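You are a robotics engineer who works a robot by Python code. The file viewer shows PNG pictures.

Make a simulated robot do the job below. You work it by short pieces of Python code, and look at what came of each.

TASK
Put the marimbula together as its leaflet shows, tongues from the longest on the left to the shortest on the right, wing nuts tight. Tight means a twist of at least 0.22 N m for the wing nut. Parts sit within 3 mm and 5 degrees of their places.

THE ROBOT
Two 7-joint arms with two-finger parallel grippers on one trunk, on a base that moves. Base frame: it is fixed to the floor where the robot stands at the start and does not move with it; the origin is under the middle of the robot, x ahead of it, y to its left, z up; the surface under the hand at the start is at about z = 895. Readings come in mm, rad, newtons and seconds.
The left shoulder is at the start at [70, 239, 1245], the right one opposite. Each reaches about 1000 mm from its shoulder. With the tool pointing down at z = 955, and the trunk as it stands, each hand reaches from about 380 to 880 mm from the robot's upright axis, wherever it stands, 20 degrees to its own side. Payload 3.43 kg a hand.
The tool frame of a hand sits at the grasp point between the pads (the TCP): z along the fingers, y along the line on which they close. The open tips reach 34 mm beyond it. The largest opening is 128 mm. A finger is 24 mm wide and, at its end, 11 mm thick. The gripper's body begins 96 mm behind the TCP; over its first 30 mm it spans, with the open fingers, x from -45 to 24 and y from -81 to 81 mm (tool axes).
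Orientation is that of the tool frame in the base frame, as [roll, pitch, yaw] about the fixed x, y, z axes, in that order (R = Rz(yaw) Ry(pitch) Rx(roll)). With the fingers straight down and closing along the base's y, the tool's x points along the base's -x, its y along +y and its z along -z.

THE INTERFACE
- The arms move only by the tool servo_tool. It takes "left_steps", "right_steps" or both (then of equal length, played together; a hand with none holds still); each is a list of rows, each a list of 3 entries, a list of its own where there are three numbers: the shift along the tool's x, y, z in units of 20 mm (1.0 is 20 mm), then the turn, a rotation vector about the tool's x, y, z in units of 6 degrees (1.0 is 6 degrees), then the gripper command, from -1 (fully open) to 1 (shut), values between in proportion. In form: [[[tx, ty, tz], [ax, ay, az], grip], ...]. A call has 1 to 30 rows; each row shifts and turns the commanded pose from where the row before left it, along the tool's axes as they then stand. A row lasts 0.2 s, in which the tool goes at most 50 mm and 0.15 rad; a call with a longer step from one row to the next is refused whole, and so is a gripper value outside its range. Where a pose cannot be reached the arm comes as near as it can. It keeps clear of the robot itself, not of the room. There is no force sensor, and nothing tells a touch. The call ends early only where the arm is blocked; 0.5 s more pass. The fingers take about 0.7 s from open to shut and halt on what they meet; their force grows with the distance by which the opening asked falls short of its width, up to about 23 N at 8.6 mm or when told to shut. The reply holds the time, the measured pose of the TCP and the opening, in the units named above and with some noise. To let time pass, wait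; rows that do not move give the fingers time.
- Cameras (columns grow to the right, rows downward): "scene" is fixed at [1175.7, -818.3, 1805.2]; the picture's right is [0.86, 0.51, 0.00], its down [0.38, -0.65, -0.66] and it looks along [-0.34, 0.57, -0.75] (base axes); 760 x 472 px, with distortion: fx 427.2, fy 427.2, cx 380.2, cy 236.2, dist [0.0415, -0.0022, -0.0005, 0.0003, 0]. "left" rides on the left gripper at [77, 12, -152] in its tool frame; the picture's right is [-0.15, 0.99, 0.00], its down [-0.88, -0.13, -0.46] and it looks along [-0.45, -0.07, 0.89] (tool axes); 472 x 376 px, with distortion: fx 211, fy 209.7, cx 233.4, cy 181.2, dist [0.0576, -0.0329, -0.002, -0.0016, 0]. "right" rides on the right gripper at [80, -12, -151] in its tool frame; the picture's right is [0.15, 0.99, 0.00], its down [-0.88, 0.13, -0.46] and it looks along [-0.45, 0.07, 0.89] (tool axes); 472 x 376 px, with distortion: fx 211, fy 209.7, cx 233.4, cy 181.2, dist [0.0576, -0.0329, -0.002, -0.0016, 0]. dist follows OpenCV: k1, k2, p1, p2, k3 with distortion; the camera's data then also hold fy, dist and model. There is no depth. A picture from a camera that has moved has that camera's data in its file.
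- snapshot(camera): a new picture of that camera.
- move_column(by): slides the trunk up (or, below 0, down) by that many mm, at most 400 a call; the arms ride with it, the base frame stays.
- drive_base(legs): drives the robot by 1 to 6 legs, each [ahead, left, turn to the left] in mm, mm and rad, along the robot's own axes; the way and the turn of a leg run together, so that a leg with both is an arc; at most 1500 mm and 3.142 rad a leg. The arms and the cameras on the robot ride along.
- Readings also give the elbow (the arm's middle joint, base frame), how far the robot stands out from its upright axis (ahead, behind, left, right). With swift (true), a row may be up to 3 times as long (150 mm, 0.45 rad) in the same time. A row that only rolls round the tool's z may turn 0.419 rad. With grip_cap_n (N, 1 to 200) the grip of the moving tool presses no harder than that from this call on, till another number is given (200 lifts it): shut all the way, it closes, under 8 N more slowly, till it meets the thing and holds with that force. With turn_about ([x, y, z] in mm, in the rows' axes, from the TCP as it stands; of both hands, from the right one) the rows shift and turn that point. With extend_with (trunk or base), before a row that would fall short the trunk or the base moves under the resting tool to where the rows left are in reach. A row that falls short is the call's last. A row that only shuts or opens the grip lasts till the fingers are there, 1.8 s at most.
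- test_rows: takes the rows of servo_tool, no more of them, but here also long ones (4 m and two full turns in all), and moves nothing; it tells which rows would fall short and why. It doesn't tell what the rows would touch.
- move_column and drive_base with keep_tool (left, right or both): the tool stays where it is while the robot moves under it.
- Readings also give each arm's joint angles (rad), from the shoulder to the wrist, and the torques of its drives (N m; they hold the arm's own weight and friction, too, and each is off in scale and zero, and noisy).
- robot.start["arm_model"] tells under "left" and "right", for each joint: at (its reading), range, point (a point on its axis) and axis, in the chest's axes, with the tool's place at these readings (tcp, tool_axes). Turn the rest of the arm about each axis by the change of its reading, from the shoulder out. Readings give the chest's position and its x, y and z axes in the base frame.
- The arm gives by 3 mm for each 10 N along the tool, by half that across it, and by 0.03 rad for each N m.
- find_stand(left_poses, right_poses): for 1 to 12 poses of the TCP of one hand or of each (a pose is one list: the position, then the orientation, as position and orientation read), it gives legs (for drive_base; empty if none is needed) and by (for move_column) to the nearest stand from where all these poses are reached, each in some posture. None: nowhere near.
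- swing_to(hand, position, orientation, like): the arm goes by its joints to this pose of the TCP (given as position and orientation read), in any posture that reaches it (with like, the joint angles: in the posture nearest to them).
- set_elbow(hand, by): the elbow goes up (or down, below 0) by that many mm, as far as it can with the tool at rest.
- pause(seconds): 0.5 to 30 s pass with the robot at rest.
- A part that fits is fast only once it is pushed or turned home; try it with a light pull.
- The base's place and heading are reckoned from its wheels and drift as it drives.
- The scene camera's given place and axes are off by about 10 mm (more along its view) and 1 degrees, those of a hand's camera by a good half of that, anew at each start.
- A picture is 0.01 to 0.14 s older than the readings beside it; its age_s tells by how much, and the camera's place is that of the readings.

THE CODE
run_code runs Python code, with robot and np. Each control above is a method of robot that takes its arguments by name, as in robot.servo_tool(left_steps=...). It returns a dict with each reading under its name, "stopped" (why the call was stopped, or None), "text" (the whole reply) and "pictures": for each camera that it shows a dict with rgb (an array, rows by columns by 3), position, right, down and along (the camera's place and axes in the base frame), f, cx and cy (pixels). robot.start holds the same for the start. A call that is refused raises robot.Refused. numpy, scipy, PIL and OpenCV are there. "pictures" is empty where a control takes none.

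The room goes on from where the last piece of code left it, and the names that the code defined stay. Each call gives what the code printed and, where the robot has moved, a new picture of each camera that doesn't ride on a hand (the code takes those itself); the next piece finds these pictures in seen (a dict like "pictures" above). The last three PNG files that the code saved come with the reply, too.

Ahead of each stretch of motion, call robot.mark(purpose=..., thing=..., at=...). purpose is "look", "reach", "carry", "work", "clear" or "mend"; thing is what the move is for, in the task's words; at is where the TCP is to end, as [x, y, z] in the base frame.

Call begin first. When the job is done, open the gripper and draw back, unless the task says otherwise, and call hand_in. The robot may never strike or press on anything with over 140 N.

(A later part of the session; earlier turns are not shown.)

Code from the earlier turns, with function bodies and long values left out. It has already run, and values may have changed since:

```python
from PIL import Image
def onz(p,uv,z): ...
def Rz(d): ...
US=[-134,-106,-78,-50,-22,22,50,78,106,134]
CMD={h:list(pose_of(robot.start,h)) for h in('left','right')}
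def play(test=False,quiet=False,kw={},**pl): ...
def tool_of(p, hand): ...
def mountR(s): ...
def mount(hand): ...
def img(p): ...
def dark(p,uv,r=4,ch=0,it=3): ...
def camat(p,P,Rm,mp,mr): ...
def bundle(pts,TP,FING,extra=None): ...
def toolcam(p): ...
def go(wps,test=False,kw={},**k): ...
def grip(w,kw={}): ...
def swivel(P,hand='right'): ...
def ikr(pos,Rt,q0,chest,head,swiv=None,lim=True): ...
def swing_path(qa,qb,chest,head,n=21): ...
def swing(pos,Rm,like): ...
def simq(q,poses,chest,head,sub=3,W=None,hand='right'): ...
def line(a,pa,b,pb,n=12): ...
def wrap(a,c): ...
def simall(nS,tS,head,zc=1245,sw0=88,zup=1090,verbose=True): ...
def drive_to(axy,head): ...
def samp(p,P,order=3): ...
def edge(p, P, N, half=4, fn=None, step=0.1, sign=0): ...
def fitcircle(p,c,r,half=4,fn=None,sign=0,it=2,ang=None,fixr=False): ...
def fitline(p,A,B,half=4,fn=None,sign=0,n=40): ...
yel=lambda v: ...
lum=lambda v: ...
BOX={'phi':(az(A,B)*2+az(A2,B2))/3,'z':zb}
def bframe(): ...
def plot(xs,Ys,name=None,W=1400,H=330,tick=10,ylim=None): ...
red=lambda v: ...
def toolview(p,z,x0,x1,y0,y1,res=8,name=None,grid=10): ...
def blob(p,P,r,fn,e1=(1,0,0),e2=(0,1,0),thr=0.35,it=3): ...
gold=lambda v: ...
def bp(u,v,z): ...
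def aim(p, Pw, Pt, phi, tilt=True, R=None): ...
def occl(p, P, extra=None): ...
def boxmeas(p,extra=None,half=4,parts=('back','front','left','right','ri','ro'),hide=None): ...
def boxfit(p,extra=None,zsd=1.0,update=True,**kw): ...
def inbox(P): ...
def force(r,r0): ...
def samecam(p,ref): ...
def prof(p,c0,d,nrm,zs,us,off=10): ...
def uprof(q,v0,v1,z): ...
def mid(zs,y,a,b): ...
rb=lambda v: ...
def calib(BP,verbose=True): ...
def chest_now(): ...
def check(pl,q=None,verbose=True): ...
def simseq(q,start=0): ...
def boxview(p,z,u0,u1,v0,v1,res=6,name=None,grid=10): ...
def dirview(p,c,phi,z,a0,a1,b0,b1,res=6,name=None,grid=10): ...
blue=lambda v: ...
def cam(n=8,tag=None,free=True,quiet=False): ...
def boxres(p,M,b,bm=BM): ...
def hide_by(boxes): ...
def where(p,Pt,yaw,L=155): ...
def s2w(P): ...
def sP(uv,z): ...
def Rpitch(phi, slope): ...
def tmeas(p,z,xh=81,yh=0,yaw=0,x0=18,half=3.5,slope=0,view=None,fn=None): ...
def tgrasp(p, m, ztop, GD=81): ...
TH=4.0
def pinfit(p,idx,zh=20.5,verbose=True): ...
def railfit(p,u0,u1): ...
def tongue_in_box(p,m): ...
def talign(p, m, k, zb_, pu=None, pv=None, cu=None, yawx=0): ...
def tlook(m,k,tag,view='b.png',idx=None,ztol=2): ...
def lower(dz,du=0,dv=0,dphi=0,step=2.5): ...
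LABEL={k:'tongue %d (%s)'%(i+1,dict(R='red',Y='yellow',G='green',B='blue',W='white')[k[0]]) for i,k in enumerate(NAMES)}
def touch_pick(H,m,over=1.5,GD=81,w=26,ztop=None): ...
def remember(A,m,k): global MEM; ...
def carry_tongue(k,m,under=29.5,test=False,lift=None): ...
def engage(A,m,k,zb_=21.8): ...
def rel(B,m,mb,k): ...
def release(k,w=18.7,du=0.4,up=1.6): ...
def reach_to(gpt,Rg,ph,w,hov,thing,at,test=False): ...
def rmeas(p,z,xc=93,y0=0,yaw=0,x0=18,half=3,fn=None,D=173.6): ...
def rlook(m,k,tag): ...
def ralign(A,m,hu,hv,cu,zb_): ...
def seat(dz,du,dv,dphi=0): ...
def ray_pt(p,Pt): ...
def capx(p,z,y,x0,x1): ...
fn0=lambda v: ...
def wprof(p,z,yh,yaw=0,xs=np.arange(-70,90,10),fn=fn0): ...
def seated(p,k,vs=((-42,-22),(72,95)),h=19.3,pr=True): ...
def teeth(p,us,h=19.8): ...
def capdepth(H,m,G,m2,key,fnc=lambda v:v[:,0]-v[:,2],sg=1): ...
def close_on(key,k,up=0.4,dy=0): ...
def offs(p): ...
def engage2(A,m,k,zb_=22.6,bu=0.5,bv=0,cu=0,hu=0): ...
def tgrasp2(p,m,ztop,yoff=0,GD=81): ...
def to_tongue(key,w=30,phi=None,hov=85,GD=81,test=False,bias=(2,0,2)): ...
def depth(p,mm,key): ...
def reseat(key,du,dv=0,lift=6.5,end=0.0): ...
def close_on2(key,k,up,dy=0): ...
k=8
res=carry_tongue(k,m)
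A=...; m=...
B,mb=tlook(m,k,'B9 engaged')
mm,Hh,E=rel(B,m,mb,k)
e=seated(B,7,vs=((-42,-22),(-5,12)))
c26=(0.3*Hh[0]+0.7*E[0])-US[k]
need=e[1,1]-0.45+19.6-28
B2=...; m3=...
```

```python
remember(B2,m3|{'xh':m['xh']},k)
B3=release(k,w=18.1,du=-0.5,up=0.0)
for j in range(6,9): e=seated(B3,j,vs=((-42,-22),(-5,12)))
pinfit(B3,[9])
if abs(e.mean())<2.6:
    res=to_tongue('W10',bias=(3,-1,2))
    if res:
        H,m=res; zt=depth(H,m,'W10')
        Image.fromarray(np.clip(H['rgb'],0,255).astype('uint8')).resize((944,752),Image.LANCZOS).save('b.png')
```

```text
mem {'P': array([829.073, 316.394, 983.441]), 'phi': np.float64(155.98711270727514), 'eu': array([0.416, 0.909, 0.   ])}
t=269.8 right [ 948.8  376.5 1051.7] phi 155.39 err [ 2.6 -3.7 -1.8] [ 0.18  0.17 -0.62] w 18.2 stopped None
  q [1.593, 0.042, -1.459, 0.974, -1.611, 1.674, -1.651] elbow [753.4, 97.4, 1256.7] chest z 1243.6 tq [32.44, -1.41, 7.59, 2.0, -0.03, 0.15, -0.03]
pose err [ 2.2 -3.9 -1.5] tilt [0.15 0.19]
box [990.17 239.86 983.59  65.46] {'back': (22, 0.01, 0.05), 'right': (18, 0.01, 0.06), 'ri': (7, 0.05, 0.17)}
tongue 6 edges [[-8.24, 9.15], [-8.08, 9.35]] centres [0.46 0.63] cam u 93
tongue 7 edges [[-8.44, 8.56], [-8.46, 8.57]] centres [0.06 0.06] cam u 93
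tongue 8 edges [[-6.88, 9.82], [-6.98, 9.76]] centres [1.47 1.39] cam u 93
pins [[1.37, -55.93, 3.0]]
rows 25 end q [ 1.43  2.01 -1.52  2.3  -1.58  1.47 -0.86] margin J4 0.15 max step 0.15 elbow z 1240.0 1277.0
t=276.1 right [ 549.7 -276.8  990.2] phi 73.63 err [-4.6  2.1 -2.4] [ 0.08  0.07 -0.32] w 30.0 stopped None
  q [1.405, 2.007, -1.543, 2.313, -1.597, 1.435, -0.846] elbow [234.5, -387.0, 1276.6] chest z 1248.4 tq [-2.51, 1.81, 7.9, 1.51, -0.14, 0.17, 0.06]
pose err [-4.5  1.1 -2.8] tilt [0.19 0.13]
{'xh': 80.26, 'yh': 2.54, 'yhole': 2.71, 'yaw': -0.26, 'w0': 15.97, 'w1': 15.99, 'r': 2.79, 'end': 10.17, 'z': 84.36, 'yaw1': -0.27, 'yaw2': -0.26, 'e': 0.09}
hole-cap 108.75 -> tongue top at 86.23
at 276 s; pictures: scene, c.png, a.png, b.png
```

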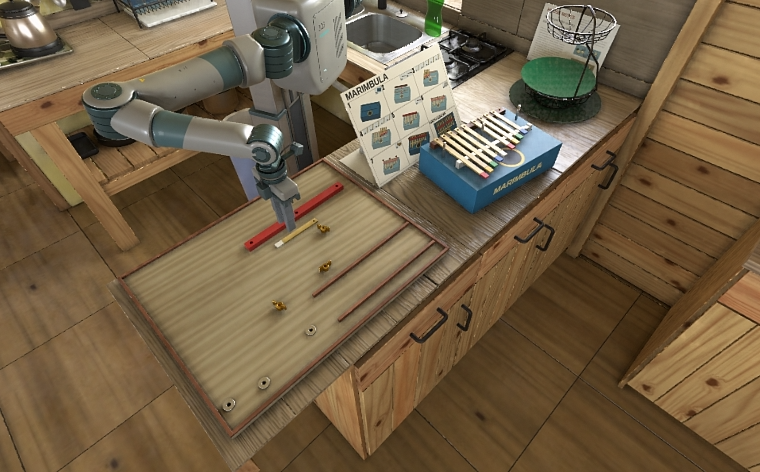

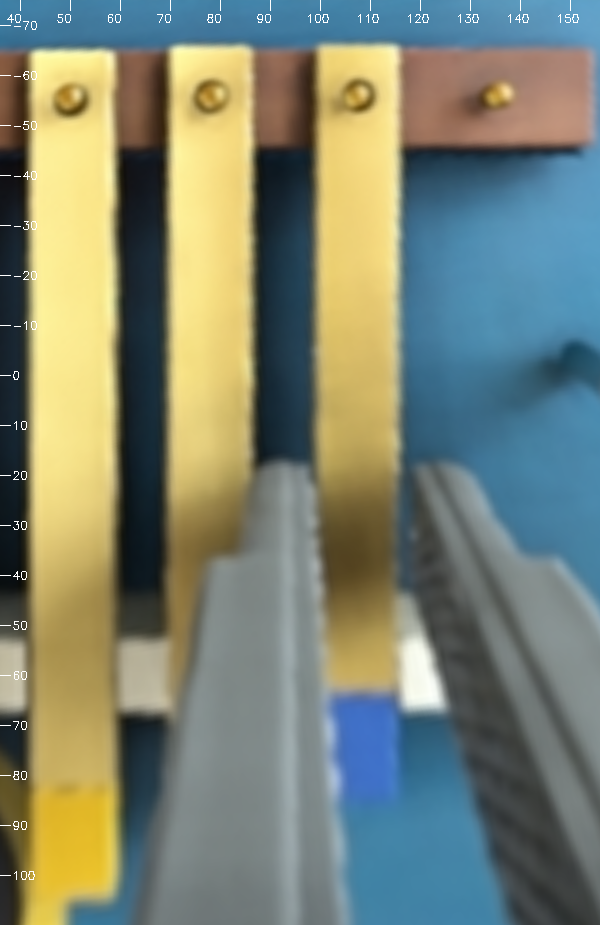

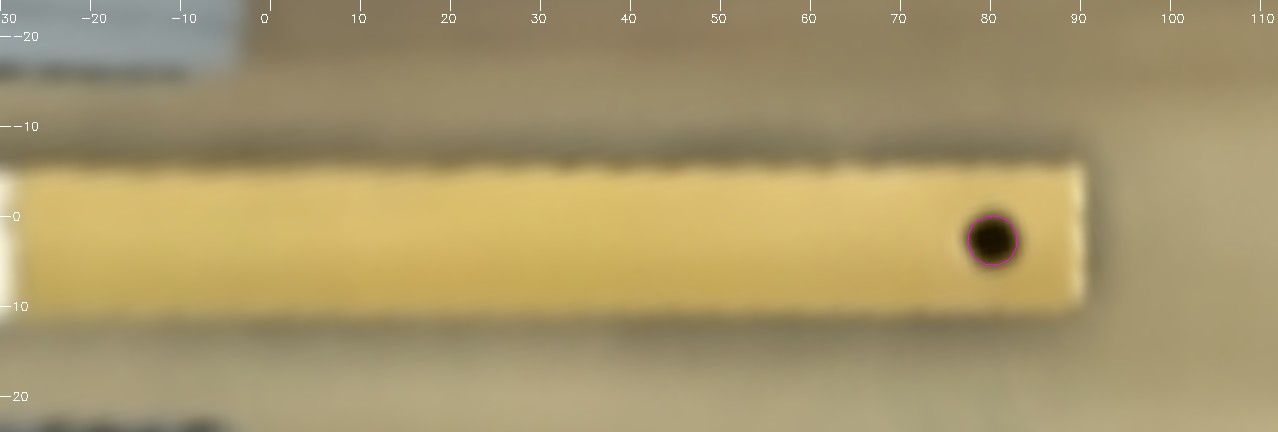

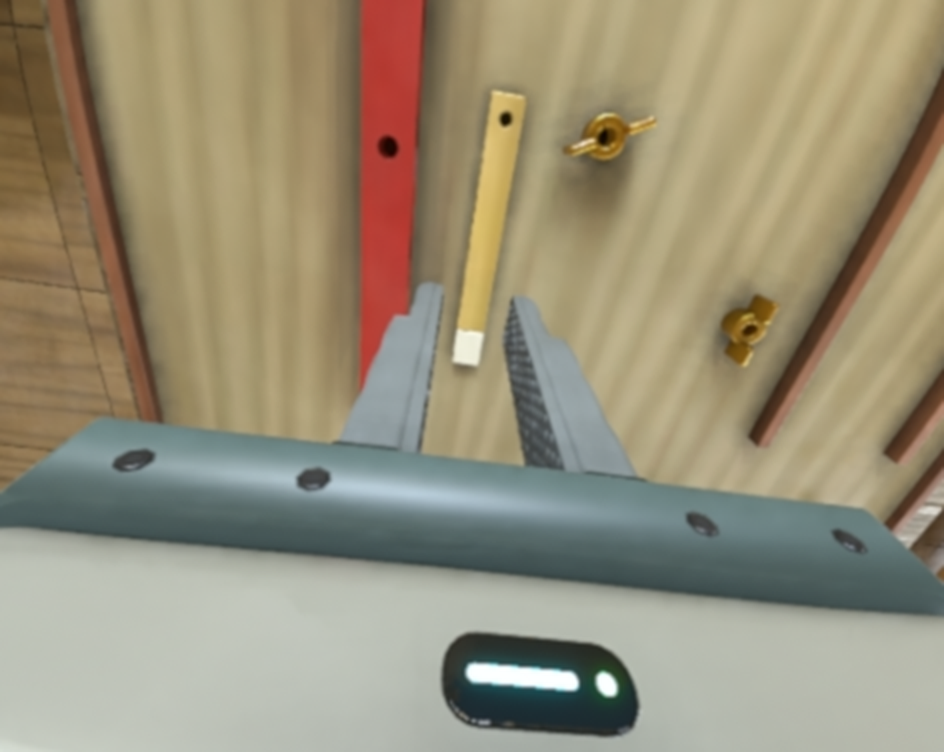

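```python
HW10=H
q_=onz(toolcam(H),np.array([[410/2,290/2]]),72.5); print(q_)
if q_[0,1]-m['yh']<-29:
    G,m2,F,dz=touch_pick(H,m,over=0.3); zt=depth(G,m2,'W10')
```

```text
[[ -5.835 -33.009  72.5  ]]
t=277.7 right [ 555.  -278.9  941.8] phi 73.63 err [-1.8  1.4 -1.4] [ 0.11  0.18 -0.58] w 26.2 stopped None
  q [1.374, 1.974, -1.669, 2.288, -1.693, 1.312, -0.829] elbow [248.4, -390.7, 1267.8] chest z 1245.3 tq [-2.26, 2.77, 7.82, 1.27, -0.19, 0.12, 0.02]
pose err [-2.9  1.  -1.6] tilt [0.21 0.22]
F [ 1.1  0.9 -1.5] held back 1.2 tcp z 941.6
{'xh': 80.38, 'yh': -0.59, 'yhole': -0.51, 'yaw': -0.24, 'w0': 15.94, 'w1': 15.93, 'r': 2.85, 'end': 10.11, 'z': 35.3, 'yaw1': -0.24, 'yaw2': -0.24, 'e': 0.06}
hole-cap 108.79 -> tongue top at 36.70
at 278 s; pictures: scene, a.png
```

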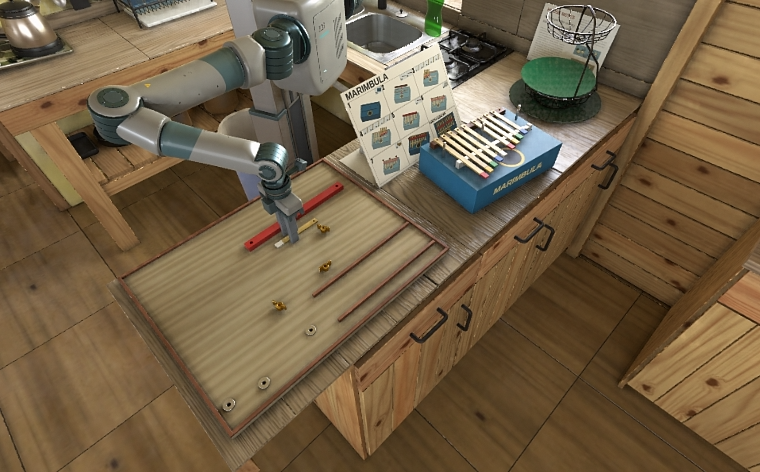

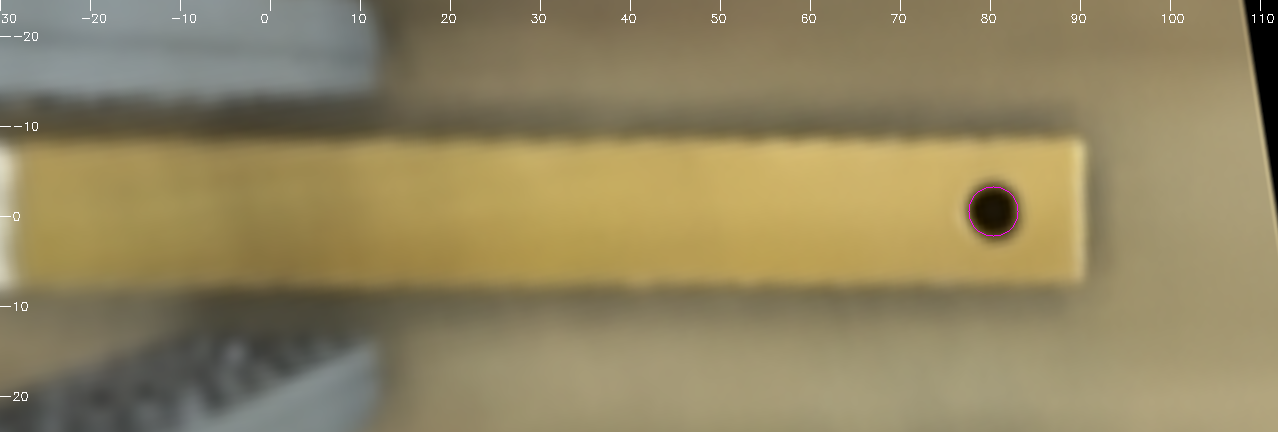

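```python
k=9; GW10=G
Gg,m=close_on('W10',k,up=-0.4,dy=-0.4); m=tmeas(Gg,35.7,m['xh'],m['yh'])
MEM['phi']+=0.0; MEM['P']=MEM['P']+0.2*MEM['eu']+[0,0,1.0]
if 14.0<Gg['w']<15.8 and abs(m['yh'])<2.5:
    res=carry_tongue(k,m)
    if res:
        A,m=res; a,d,dp=offs(A); print('offs',d.round(2),dp)
        for j in range(6,9): seated(A,j,vs=((-42,-22),(-5,12)))
        boxview(A,BOX['z']+19.5,US[k]-70,US[k]+60,0,85,8,'c.png')
```

```text
t=278.4 right [ 554.5 -278.4  941.5] phi 73.45 err [-1.9  1.8 -1.3] [ 0.23  0.39 -0.75] w 14.9 stopped None
  q [1.374, 1.974, -1.669, 2.29, -1.693, 1.312, -0.829] elbow [248.4, -390.7, 1267.8] chest z 1245.3 tq [-2.02, 3.33, 7.1, 2.53, -0.03, 0.34, -0.03]
pose err [-3.   1.3 -1.5] tilt [0.27 0.34]
{'xh': 80.58, 'yh': -0.14, 'yhole': -0.04, 'yaw': -0.17, 'w0': 16.08, 'w1': 15.84, 'r': 2.82, 'end': 10.06, 'z': 35.3, 'yaw1': -0.07, 'yaw2': -0.26, 'e': 0.09}
{'xh': 80.61, 'yh': -0.11, 'yhole': -0.01, 'yaw': -0.17, 'w0': 16.11, 'w1': 15.88, 'r': 2.82, 'end': 10.08, 'z': 35.7, 'yaw1': -0.07, 'yaw2': -0.26, 'e': 0.08}
rows 28 end q [ 1.58 -0.07 -1.42  0.78 -1.67  1.69 -1.74] margin J4 0.18 max step 0.19 elbow z 1244.0 1273.0
turn 82
t=285.5 right [ 960.8  405.3 1053.2] phi 155.27 err [ 2.3 -0.2 -0.4] [-0.06  0.09 -0.55] w 14.9 stopped None
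  q [1.604, -0.056, -1.468, 0.803, -1.616, 1.667, -1.723] elbow [748.6, 140.2, 1257.7] chest z 1242.1 tq [31.37, -1.33, 6.72, 1.58, -0.14, 0.14, -0.05]
pose err [ 1.4 -1.7 -1.1] tilt [-0.12  0.15]
{'xh': 80.62, 'yh': 0.09, 'yhole': 0.29, 'yaw': -0.15, 'w0': 16.53, 'w1': 16.48, 'r': 3.04, 'end': 10.01, 'z': 35.7, 'yaw1': -0.13, 'yaw2': -0.16, 'e': 0.05}
box [990.62 241.17 983.69  65.38] {'back': (18, 0.0, 0.06), 'right': (17, 0.01, 0.13), 'ri': (6, 0.04, 0.2)}
hole [135.1  -56.37  33.22] at comb [135.24  58.63  33.05]
  rel: hole du -0.00 dv -0.62, comb du 0.49, underside 29.2 / 29.0 above box
offs [-0.03  1.68 -0.84] -0.4544051447609547
tongue 6 edges [[-8.58, 9.44], [-8.58, 9.61]] centres [0.43 0.52] cam u 122
tongue 7 edges [[-8.89, 8.61], [-8.92, 8.55]] centres [-0.14 -0.18] cam u 122
tongue 8 edges [[-7.36, 9.34], [-7.37, 9.28]] centres [0.99 0.96] cam u 122
at 286 s; pictures: scene, b.png, c.png
```

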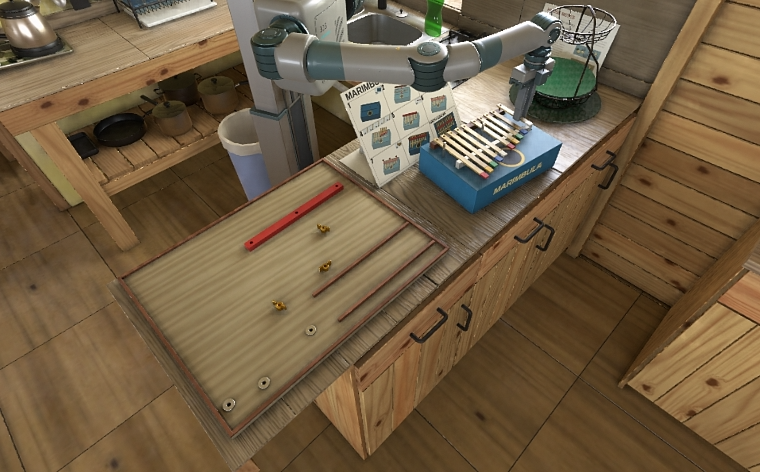

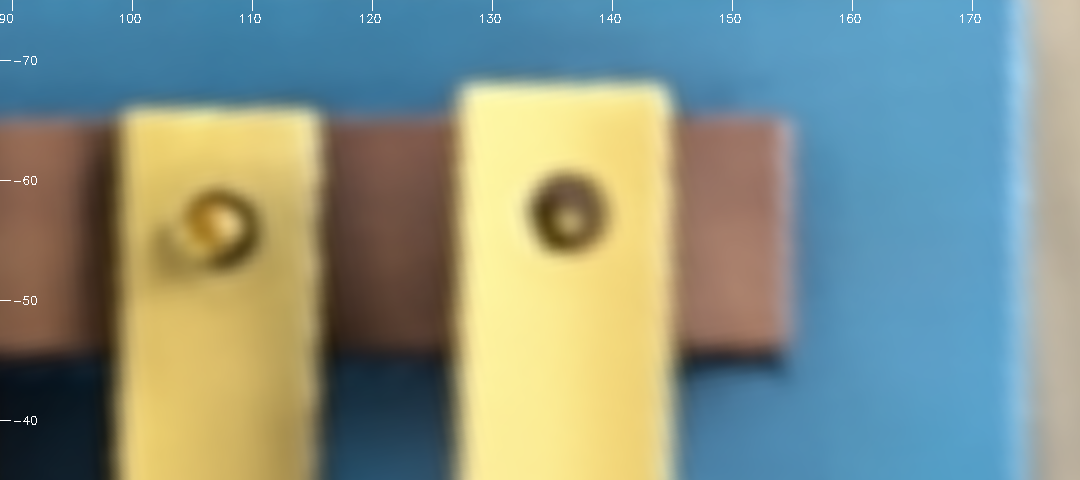

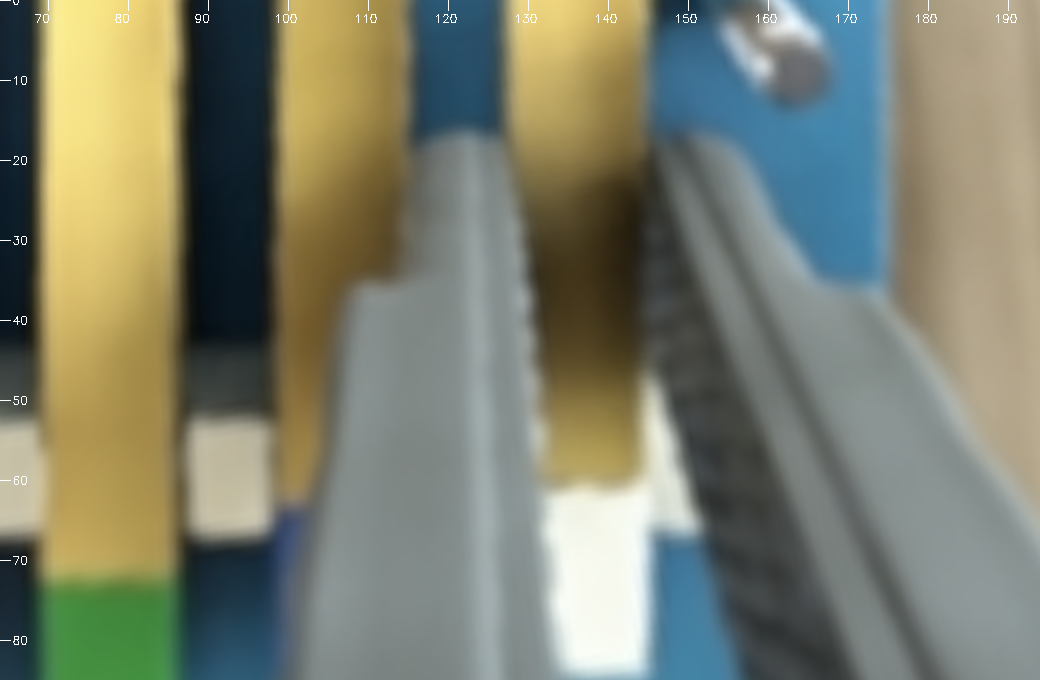

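```python
PINV=-55.9; PINU=0.65; COMBU=0.45
B,Hh,E=engage2(A,m,k,zb_=22.3,bu=0.25,bv=-0.2,cu=0.5,hu=0.3)
e=seated(B,8,vs=((-42,-22),(-5,12)));  c26=(0.3*Hh[0]+0.7*E[0])-US[k]; need=e[1,1]-0.45+19.6-28; print('c26 %.2f need %.2f comb %.2f'%(c26,need,E[0]-US[k]))
```

```text
corr u,v,z [ 0.01  0.27 -6.92] -0.07
t=286.7 right [ 959.4  403.2 1044.1] phi 155.27 err [ 0.7 -2.2 -2.6] [-0.06  0.09 -0.48] w 14.9 stopped None
  q [1.595, -0.051, -1.471, 0.815, -1.621, 1.658, -1.717] elbow [745.8, 136.9, 1256.4] chest z 1242.1 tq [32.22, -1.01, 5.92, 2.09, -0.08, 0.13, 0.06]
F [ 0.8  0.8 -1. ]
pose err [ 0.8 -3.3 -2.5] tilt [-0.08  0.14]
{'xh': 80.57, 'yh': 0.1, 'yhole': 0.2, 'yaw': -0.14, 'w0': 16.49, 'w1': 16.53, 'r': 3.09, 'end': 10.06, 'z': 35.7, 'yaw1': -0.16, 'yaw2': -0.12, 'e': 0.06}
box [990.47 240.43 982.81  65.34] {'back': (16, 0.02, 0.08), 'right': (17, -0.0, 0.14), 'ri': (6, 0.06, 0.1)}
hole [134.13 -56.18  25.82] at comb [134.33  58.82  25.63]
  rel: hole du -0.52 dv -0.28, comb du -0.12, underside 21.8 / 21.6 above box
hole [134.13 -56.23  25.82] at comb [134.33  58.77  25.63]
offs [-0.96  1.54 -1.33] -0.35
tongue 8 edges [[-7.33, 9.6], [-7.39, 9.64]] centres [1.14 1.12] cam u 121
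c26 0.27 need 0.79 comb 0.33
at 287 s; pictures: scene, b.png, c.png
```

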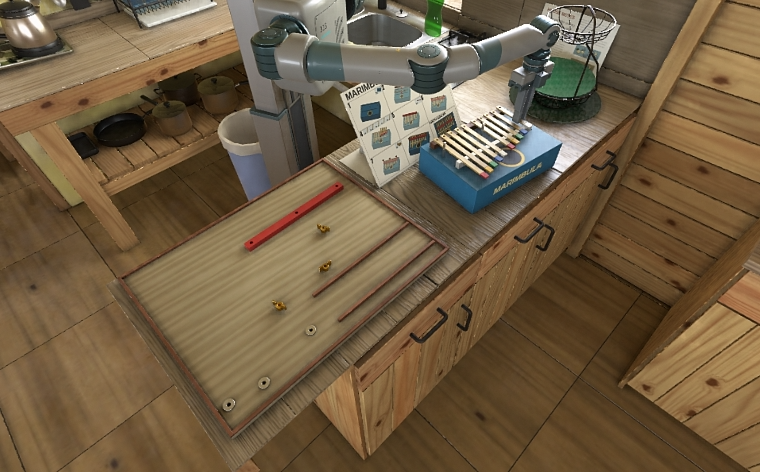

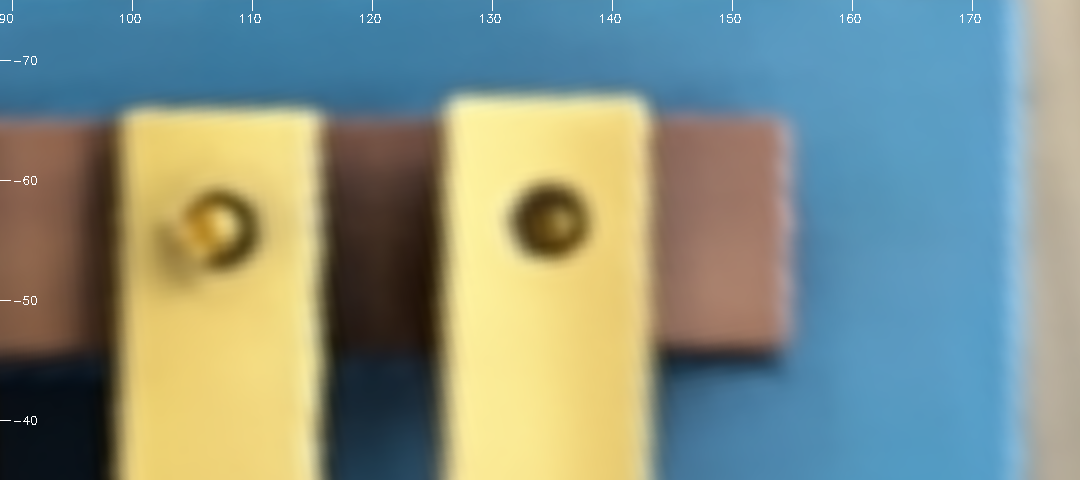

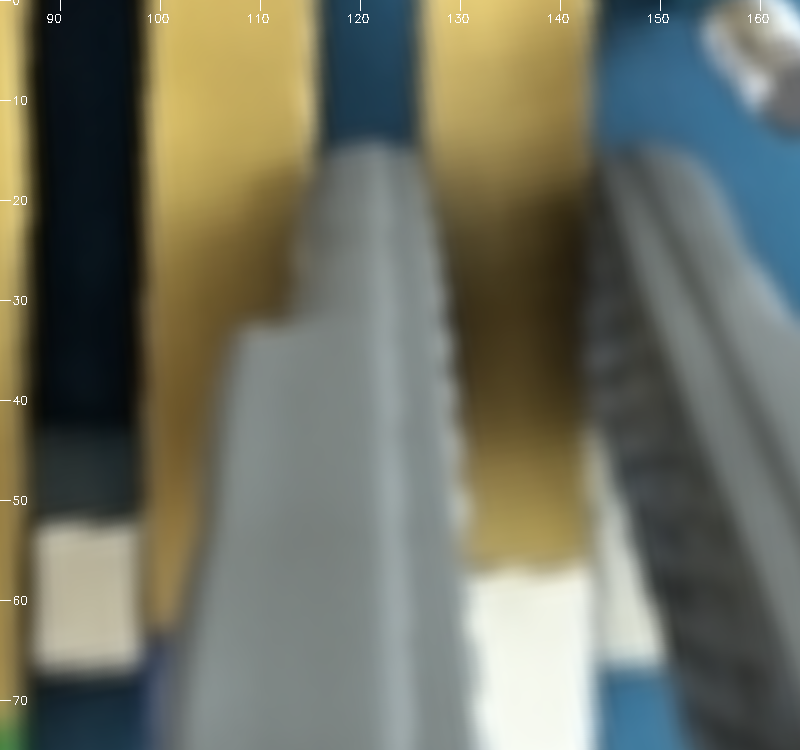

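```python
seat(6.0,0.7,0.1)
B2,m3=tlook(m,k,'W10 seated'); print(offs(B2)[1].round(2))
boxview(B2,BOX['z']+19.5,US[k]-50,US[k]+30,0,75,10,'c.png');
```

```text
t=287.9 right [ 959.8  403.5 1043. ] phi 155.39 err [ 0.7 -2.5  2.3] [-0.08  0.04 -0.36] w 14.9 stopped None
  q [1.592, -0.058, -1.473, 0.799, -1.625, 1.653, -1.726] elbow [744.6, 144.0, 1256.1] chest z 1243.0 tq [28.55, -0.98, 4.57, 1.04, -0.51, -0.22, -0.08]
F [-3.  -0.8  6.3]
pose err [ 0.4 -2.9  2.4] tilt [-0.1   0.05]
{'xh': 80.68, 'yh': 0.11, 'yhole': 1.05, 'yaw': -0.14, 'w0': 16.52, 'w1': 16.48, 'r': 2.72, 'end': 9.94, 'z': 35.7, 'yaw1': -0.12, 'yaw2': -0.15, 'e': 0.05}
box [989.82 240.24 983.87  65.45] {'back': (15, -0.02, 0.03), 'right': (17, -0.01, 0.11), 'ri': (6, 0.05, 0.06)}
hole [135.56 -55.93  23.52] at comb [135.8   59.07  23.51]
  rel: hole du 0.91 dv -0.03, comb du 1.35, underside 19.5 / 19.5 above box
[-0.21  1.82  2.49]
at 288 s; pictures: scene, b.png, c.png
```

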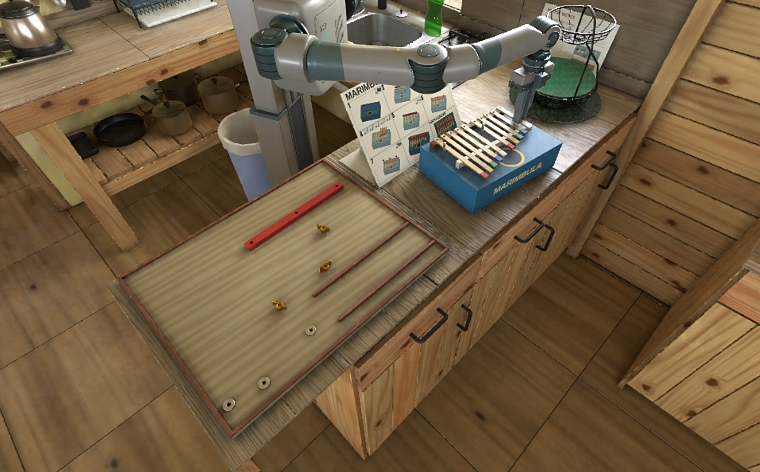

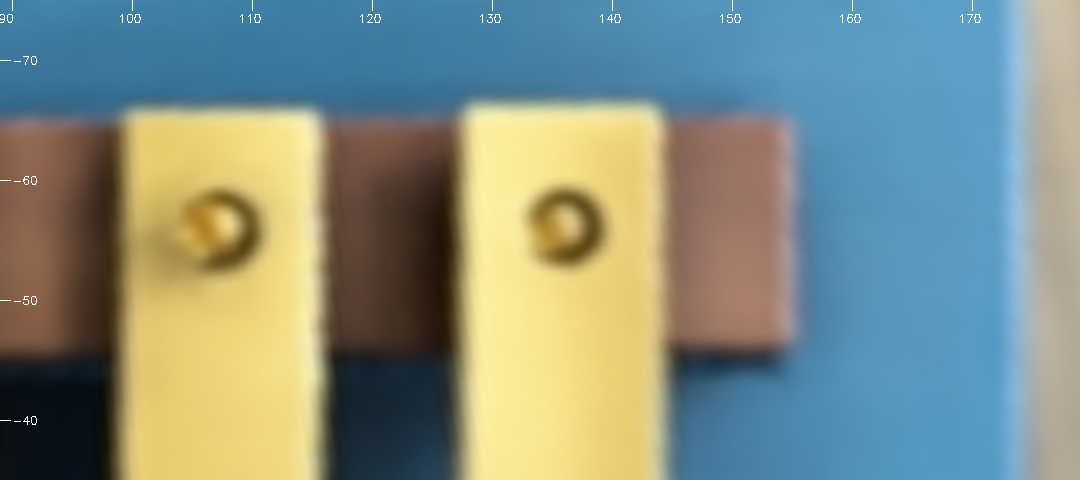

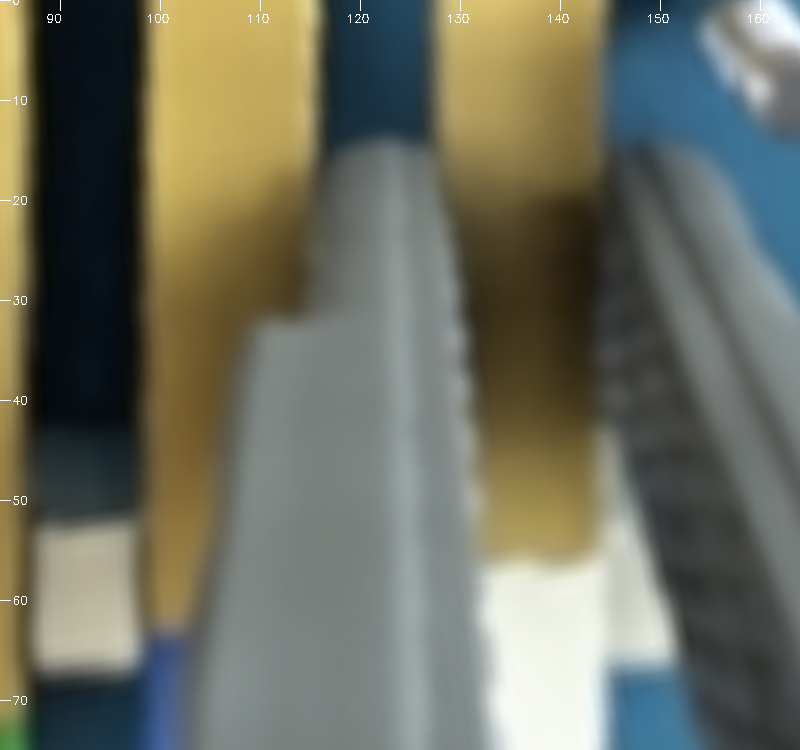

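```python
eu,ev=bframe(); p0,R0_=CMD['right']
robot.mark(purpose='mend',thing=LABEL['W10'],at=[float(x) for x in p0])
r=play(right=([(p0+[0,0,3],R0_),(p0+[0,0,4.6]-0.4*eu,R0_)],[1.,1.])); print(force(r,B['r']))
B4_,mb=tlook(m,k,'W10 eased'); mm,Hh,E=rel(B4_,m,mb,k); print(offs(B4_)[1].round(2))
e=seated(B4_,8,vs=((-42,-22),(-5,12)));  c26=(0.3*Hh[0]+0.7*E[0])-US[k]; need=e[1,1]-0.45+19.6-28; print('c26 %.2f need %.2f comb %.2f'%(c26,need,E[0]-US[k]))
boxview(B4_,BOX['z']+19.5,US[k]-50,US[k]+30,0,75,10,'c.png');
```

```text
t=289.3 right [ 960.7  403.7 1044.3] phi 155.62 err [ 1.8 -1.9 -1. ] [-0.22  0.29 -0.13] w 14.9 stopped None
  q [1.595, -0.063, -1.473, 0.794, -1.621, 1.658, -1.733] elbow [742.7, 141.4, 1256.8] chest z 1242.7 tq [33.59, -1.48, 6.81, 1.41, -0.11, -0.3, 0.19]
[-2.4 -1.5 -1.5]
pose err [ 1.6 -2.6 -0.9] tilt [-0.25  0.25]
{'xh': 80.53, 'yh': 0.08, 'yhole': 0.42, 'yaw': -0.17, 'w0': 16.48, 'w1': 16.49, 'r': 3.13, 'end': 10.08, 'z': 35.7, 'yaw1': -0.18, 'yaw2': -0.17, 'e': 0.06}
box [990.05 239.69 984.04  65.34] {'back': (15, -0.0, 0.07), 'right': (17, -0.0, 0.13), 'ri': (6, 0.03, 0.13)}
hole [135.65 -55.59  24.85] at comb [136.52  59.4   24.61]
  rel: hole du 1.00 dv 0.31, comb du 2.07, underside 20.8 / 20.6 above box
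hole [135.65 -55.66  24.85] at comb [136.52  59.33  24.61]
[ 0.7   1.99 -0.94]
tongue 8 edges [[-7.17, 9.79], [-7.3, 9.77]] centres [1.31 1.24] cam u 123
c26 2.26 need 0.92 comb 2.52
at 289 s; pictures: scene, b.png, c.png
```

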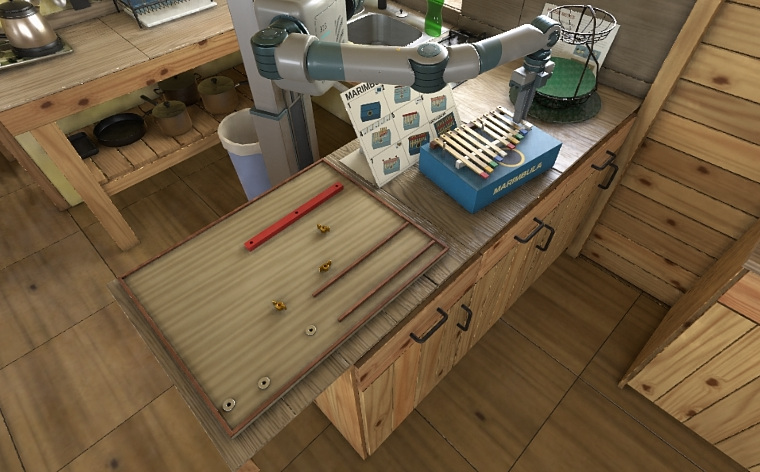

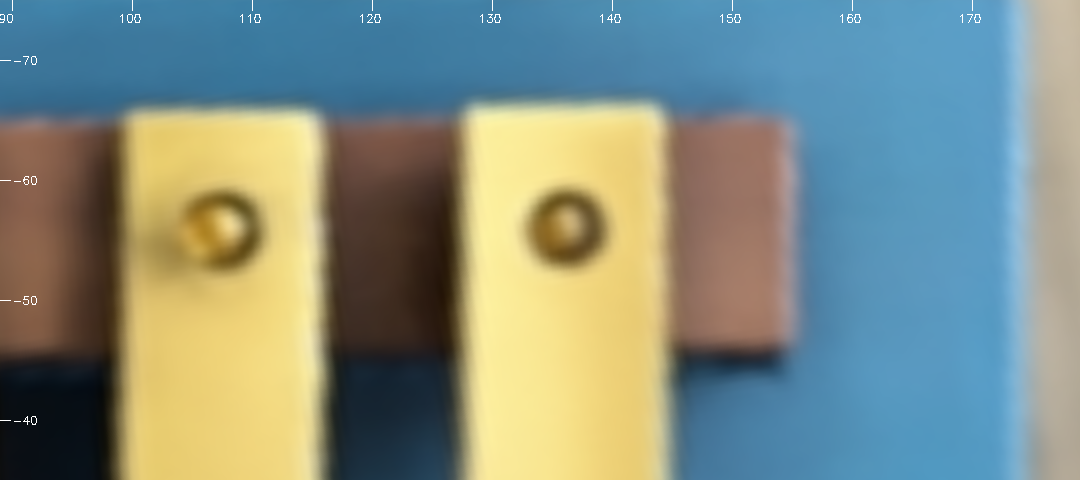

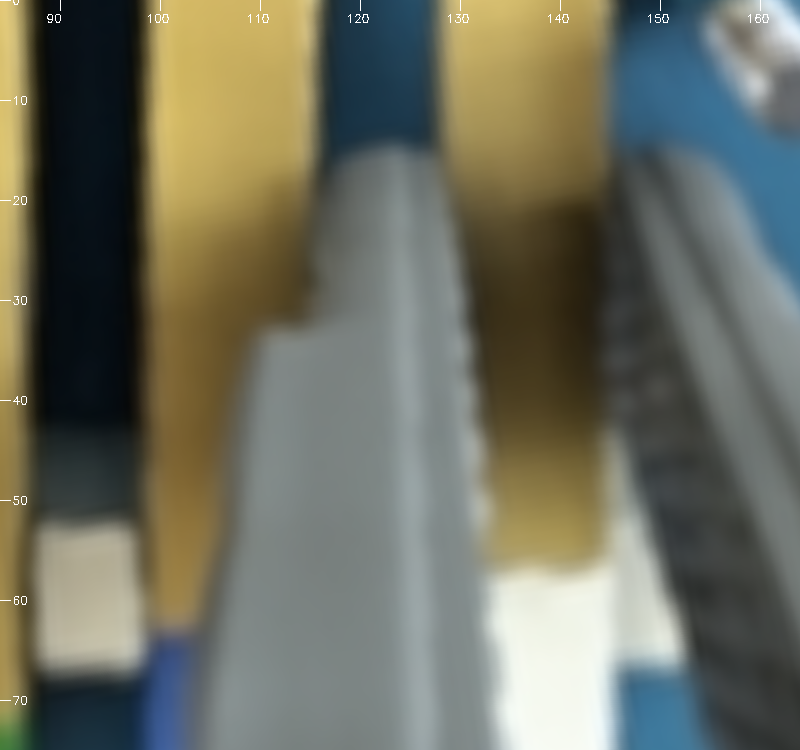

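```python
lower(0.2,du=-0.55,dv=-0.1,dphi=-0.25)
B4_,mb=tlook(m,k,'W10 eased'); mm,Hh,E=rel(B4_,m,mb,k); print(offs(B4_)[1].round(2))
e=seated(B4_,8,vs=((-42,-22),(-5,12)));  c26=(0.3*Hh[0]+0.7*E[0])-US[k]; need=e[1,1]-0.45+19.6-28; print('c26 %.2f need %.2f comb %.2f'%(c26,need,E[0]-US[k]))
boxview(B4_,BOX['z']+19.5,US[k]-50,US[k]+30,0,75,10,'c.png');
```

```text
t=289.8 right [ 960.5  403.5 1044.1] phi 155.50 err [ 1.9 -1.7 -1. ] [-0.25  0.37  0.  ] w 14.9 stopped None
  q [1.593, -0.061, -1.473, 0.796, -1.62, 1.658, -1.73] elbow [745.1, 139.3, 1257.1] chest z 1242.7 tq [32.61, -1.88, 7.47, 2.12, 0.22, -0.19, 0.19]
F [ 1.8 -0.3  0.5]
pose err [ 1.3 -1.8 -1.1] tilt [-0.19  0.39]
{'xh': 80.54, 'yh': 0.05, 'yhole': 0.35, 'yaw': -0.16, 'w0': 16.52, 'w1': 16.5, 'r': 3.13, 'end': 10.09, 'z': 35.7, 'yaw1': -0.16, 'yaw2': -0.17, 'e': 0.07}
box [989.6  240.14 983.7   65.37] {'back': (15, 0.03, 0.06), 'right': (17, 0.03, 0.12), 'ri': (6, 0.04, 0.05)}
hole [135.7  -55.69  24.99] at comb [136.29  59.3   24.44]
  rel: hole du 1.05 dv 0.21, comb du 1.84, underside 21.0 / 20.4 above box
hole [135.7  -55.77  24.99] at comb [136.29  59.23  24.44]
[ 1.14  2.   -0.81]
tongue 8 edges [[-7.12, 9.84], [-7.26, 9.86]] centres [1.36 1.3 ] cam u 123
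c26 2.11 need 1.01 comb 2.29
at 290 s; pictures: scene, b.png, c.png
```

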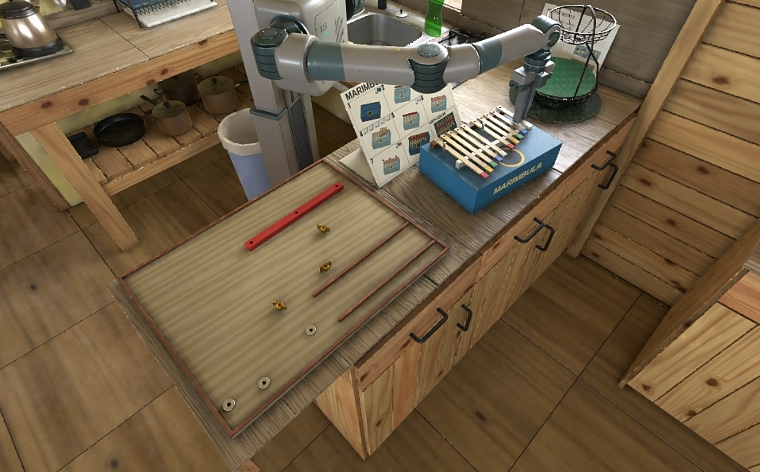

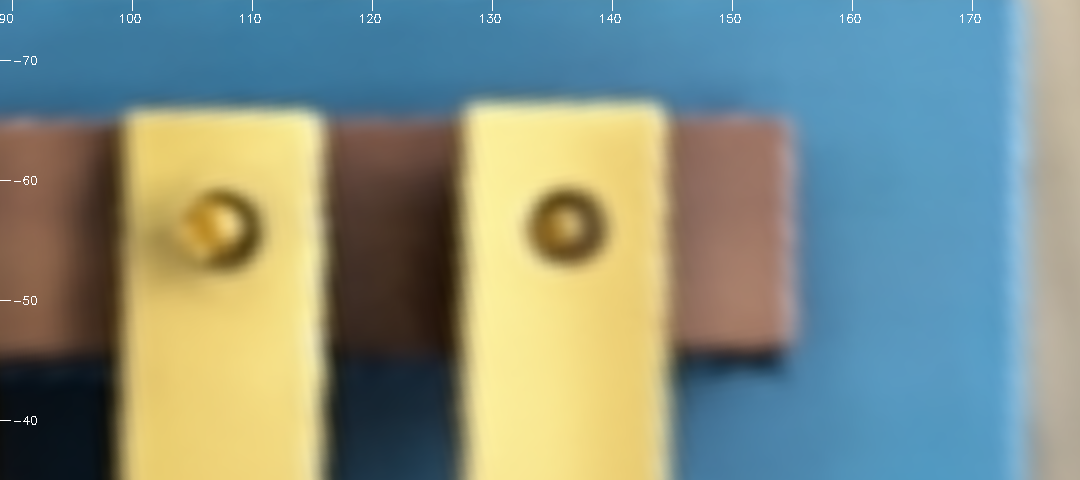

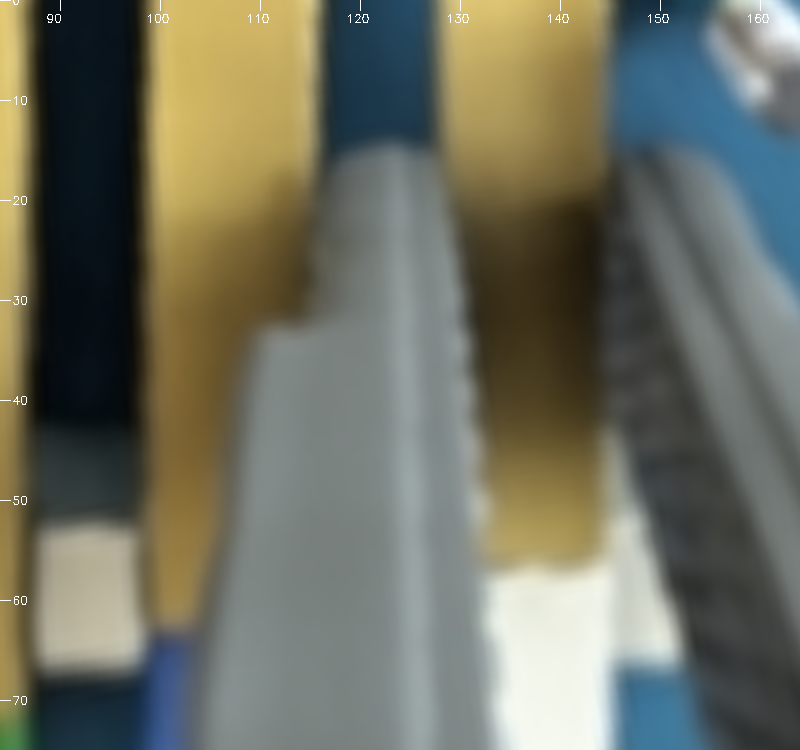

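```python
lower(0.1,du=-0.9,dv=-0.1)
B4_,mb=tlook(m,k,'W10 eased'); mm,Hh,E=rel(B4_,m,mb,k); print(offs(B4_)[1].round(2))
e=seated(B4_,8,vs=((-42,-22),(-5,12)));  c26=(0.3*Hh[0]+0.7*E[0])-US[k]; need=e[1,1]-0.45+19.6-28; print('c26 %.2f need %.2f comb %.2f'%(c26,need,E[0]-US[k]))
boxview(B4_,BOX['z']+19.5,US[k]-50,US[k]+30,0,75,10,'c.png');
```

```text
t=290.2 right [ 960.4  403.2 1043.9] phi 155.33 err [ 2.3 -1.2 -1.1] [-0.07  0.47 -0.17] w 14.9 stopped None
  q [1.593, -0.058, -1.471, 0.796, -1.618, 1.658, -1.728] elbow [748.6, 142.1, 1253.9] chest z 1242.7 tq [31.47, -0.47, 6.94, 1.9, 0.12, -0.08, 0.07]
F [-0.   1.8  1.6]
pose err [ 2.2 -1.3 -0.7] tilt [0.01 0.48]
{'xh': 80.56, 'yh': 0.06, 'yhole': 0.4, 'yaw': -0.17, 'w0': 16.48, 'w1': 16.5, 'r': 3.12, 'end': 10.06, 'z': 35.7, 'yaw1': -0.18, 'yaw2': -0.17, 'e': 0.05}
box [990.32 240.31 984.15  65.42] {'back': (16, 0.0, 0.06), 'right': (17, -0.01, 0.1), 'ri': (6, 0.04, 0.06)}
hole [135.63 -55.79  25.08] at comb [135.79  59.21  24.19]
  rel: hole du 0.98 dv 0.11, comb du 1.34, underside 21.1 / 20.2 above box
hole [135.63 -55.83  25.08] at comb [135.79  59.16  24.19]
[ 1.66  2.02 -0.86]
tongue 8 edges [[-7.18, 9.77], [-7.32, 9.79]] centres [1.3  1.23] cam u 123
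c26 1.74 need 0.94 comb 1.79
at 290 s; pictures: scene, b.png, c.png
```

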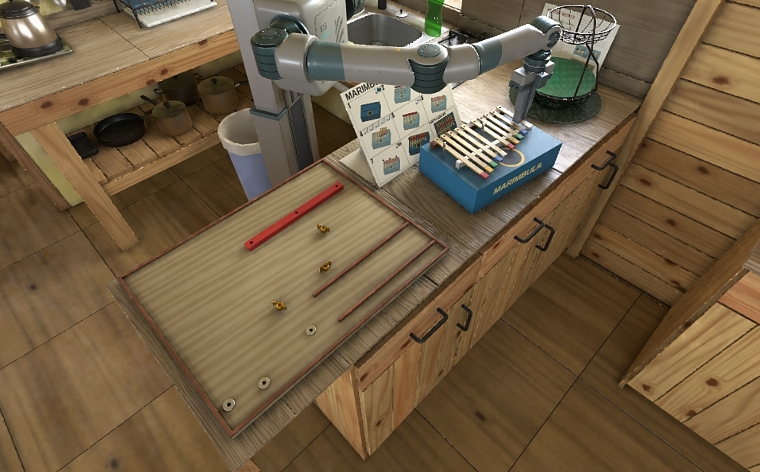

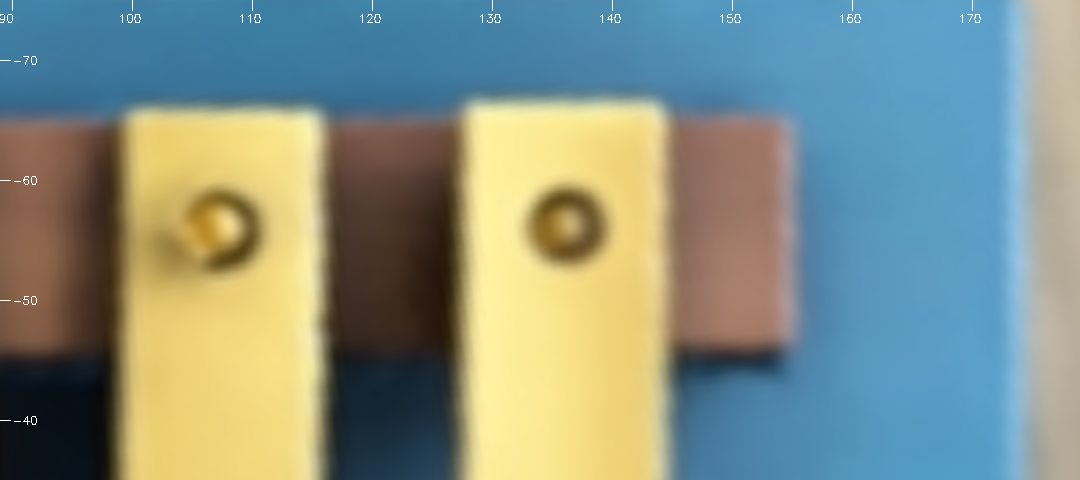

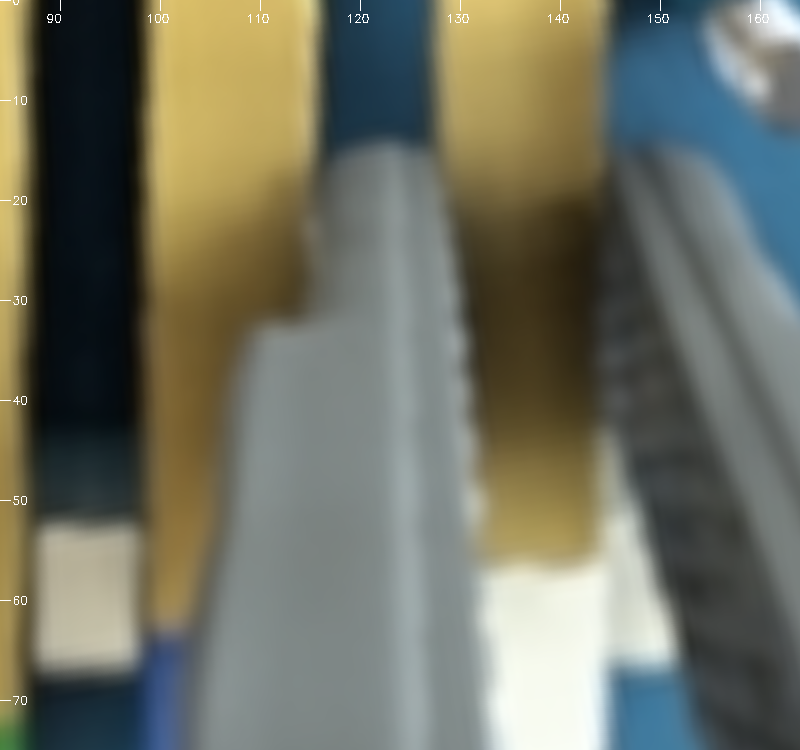

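```python
eu,ev=bframe(); p0,R0_=CMD['right']; r0=B['r']
r=play(right=([(p0-0.25*eu-[0,0,0.6],R0_),(p0-0.45*eu-[0,0,1.4],R0_),(p0-0.45*eu-[0,0,1.8],R0_)],[1.]*3)); print('F',force(r,r0))
B4_,mb=tlook(m,k,'W10 eased'); mm,Hh,E=rel(B4_,m,mb,k); print(offs(B4_)[1].round(2))
e=seated(B4_,8,vs=((-42,-22),(-5,12)));  c26=(0.3*Hh[0]+0.7*E[0])-US[k]; need=e[1,1]-0.45+19.6-28; print('c26 %.2f need %.2f comb %.2f'%(c26,need,E[0]-US[k]))
boxview(B4_,BOX['z']+19.5,US[k]-50,US[k]+30,0,75,10,'c.png');
```

```text
t=291.0 right [ 959.2  403.3 1042.8] phi 155.04 err [ 1.2 -0.7 -0.4] [-0.02  0.45 -0.46] w 14.9 stopped None
  q [1.592, -0.052, -1.47, 0.806, -1.618, 1.656, -1.721] elbow [745.1, 140.2, 1251.5] chest z 1242.7 tq [32.28, -1.72, 6.31, 1.93, -0.22, 0.13, -0.04]
F [-0.5 -1.  -0. ]
pose err [ 1.  -1.  -0.3] tilt [0.09 0.47]
{'xh': 80.58, 'yh': 0.06, 'yhole': 0.22, 'yaw': -0.18, 'w0': 16.51, 'w1': 16.5, 'r': 3.17, 'end': 10.04, 'z': 35.7, 'yaw1': -0.18, 'yaw2': -0.19, 'e': 0.06}
box [989.31 241.01 983.89  65.33] {'back': (16, 0.03, 0.07), 'right': (17, 0.01, 0.15), 'ri': (6, 0.05, 0.06)}
hole [134.83 -56.05  24.  ] at comb [134.72  58.95  23.07]
  rel: hole du 0.18 dv -0.15, comb du 0.27, underside 20.0 / 19.1 above box
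hole [134.83 -56.08  24.  ] at comb [134.72  58.92  23.07]
[ 1.11  1.77 -0.17]
tongue 8 edges [[-7.16, 9.76], [-7.27, 9.77]] centres [1.3  1.25] cam u 122
c26 0.76 need 0.92 comb 0.72
at 291 s; pictures: scene, b.png, c.png
```

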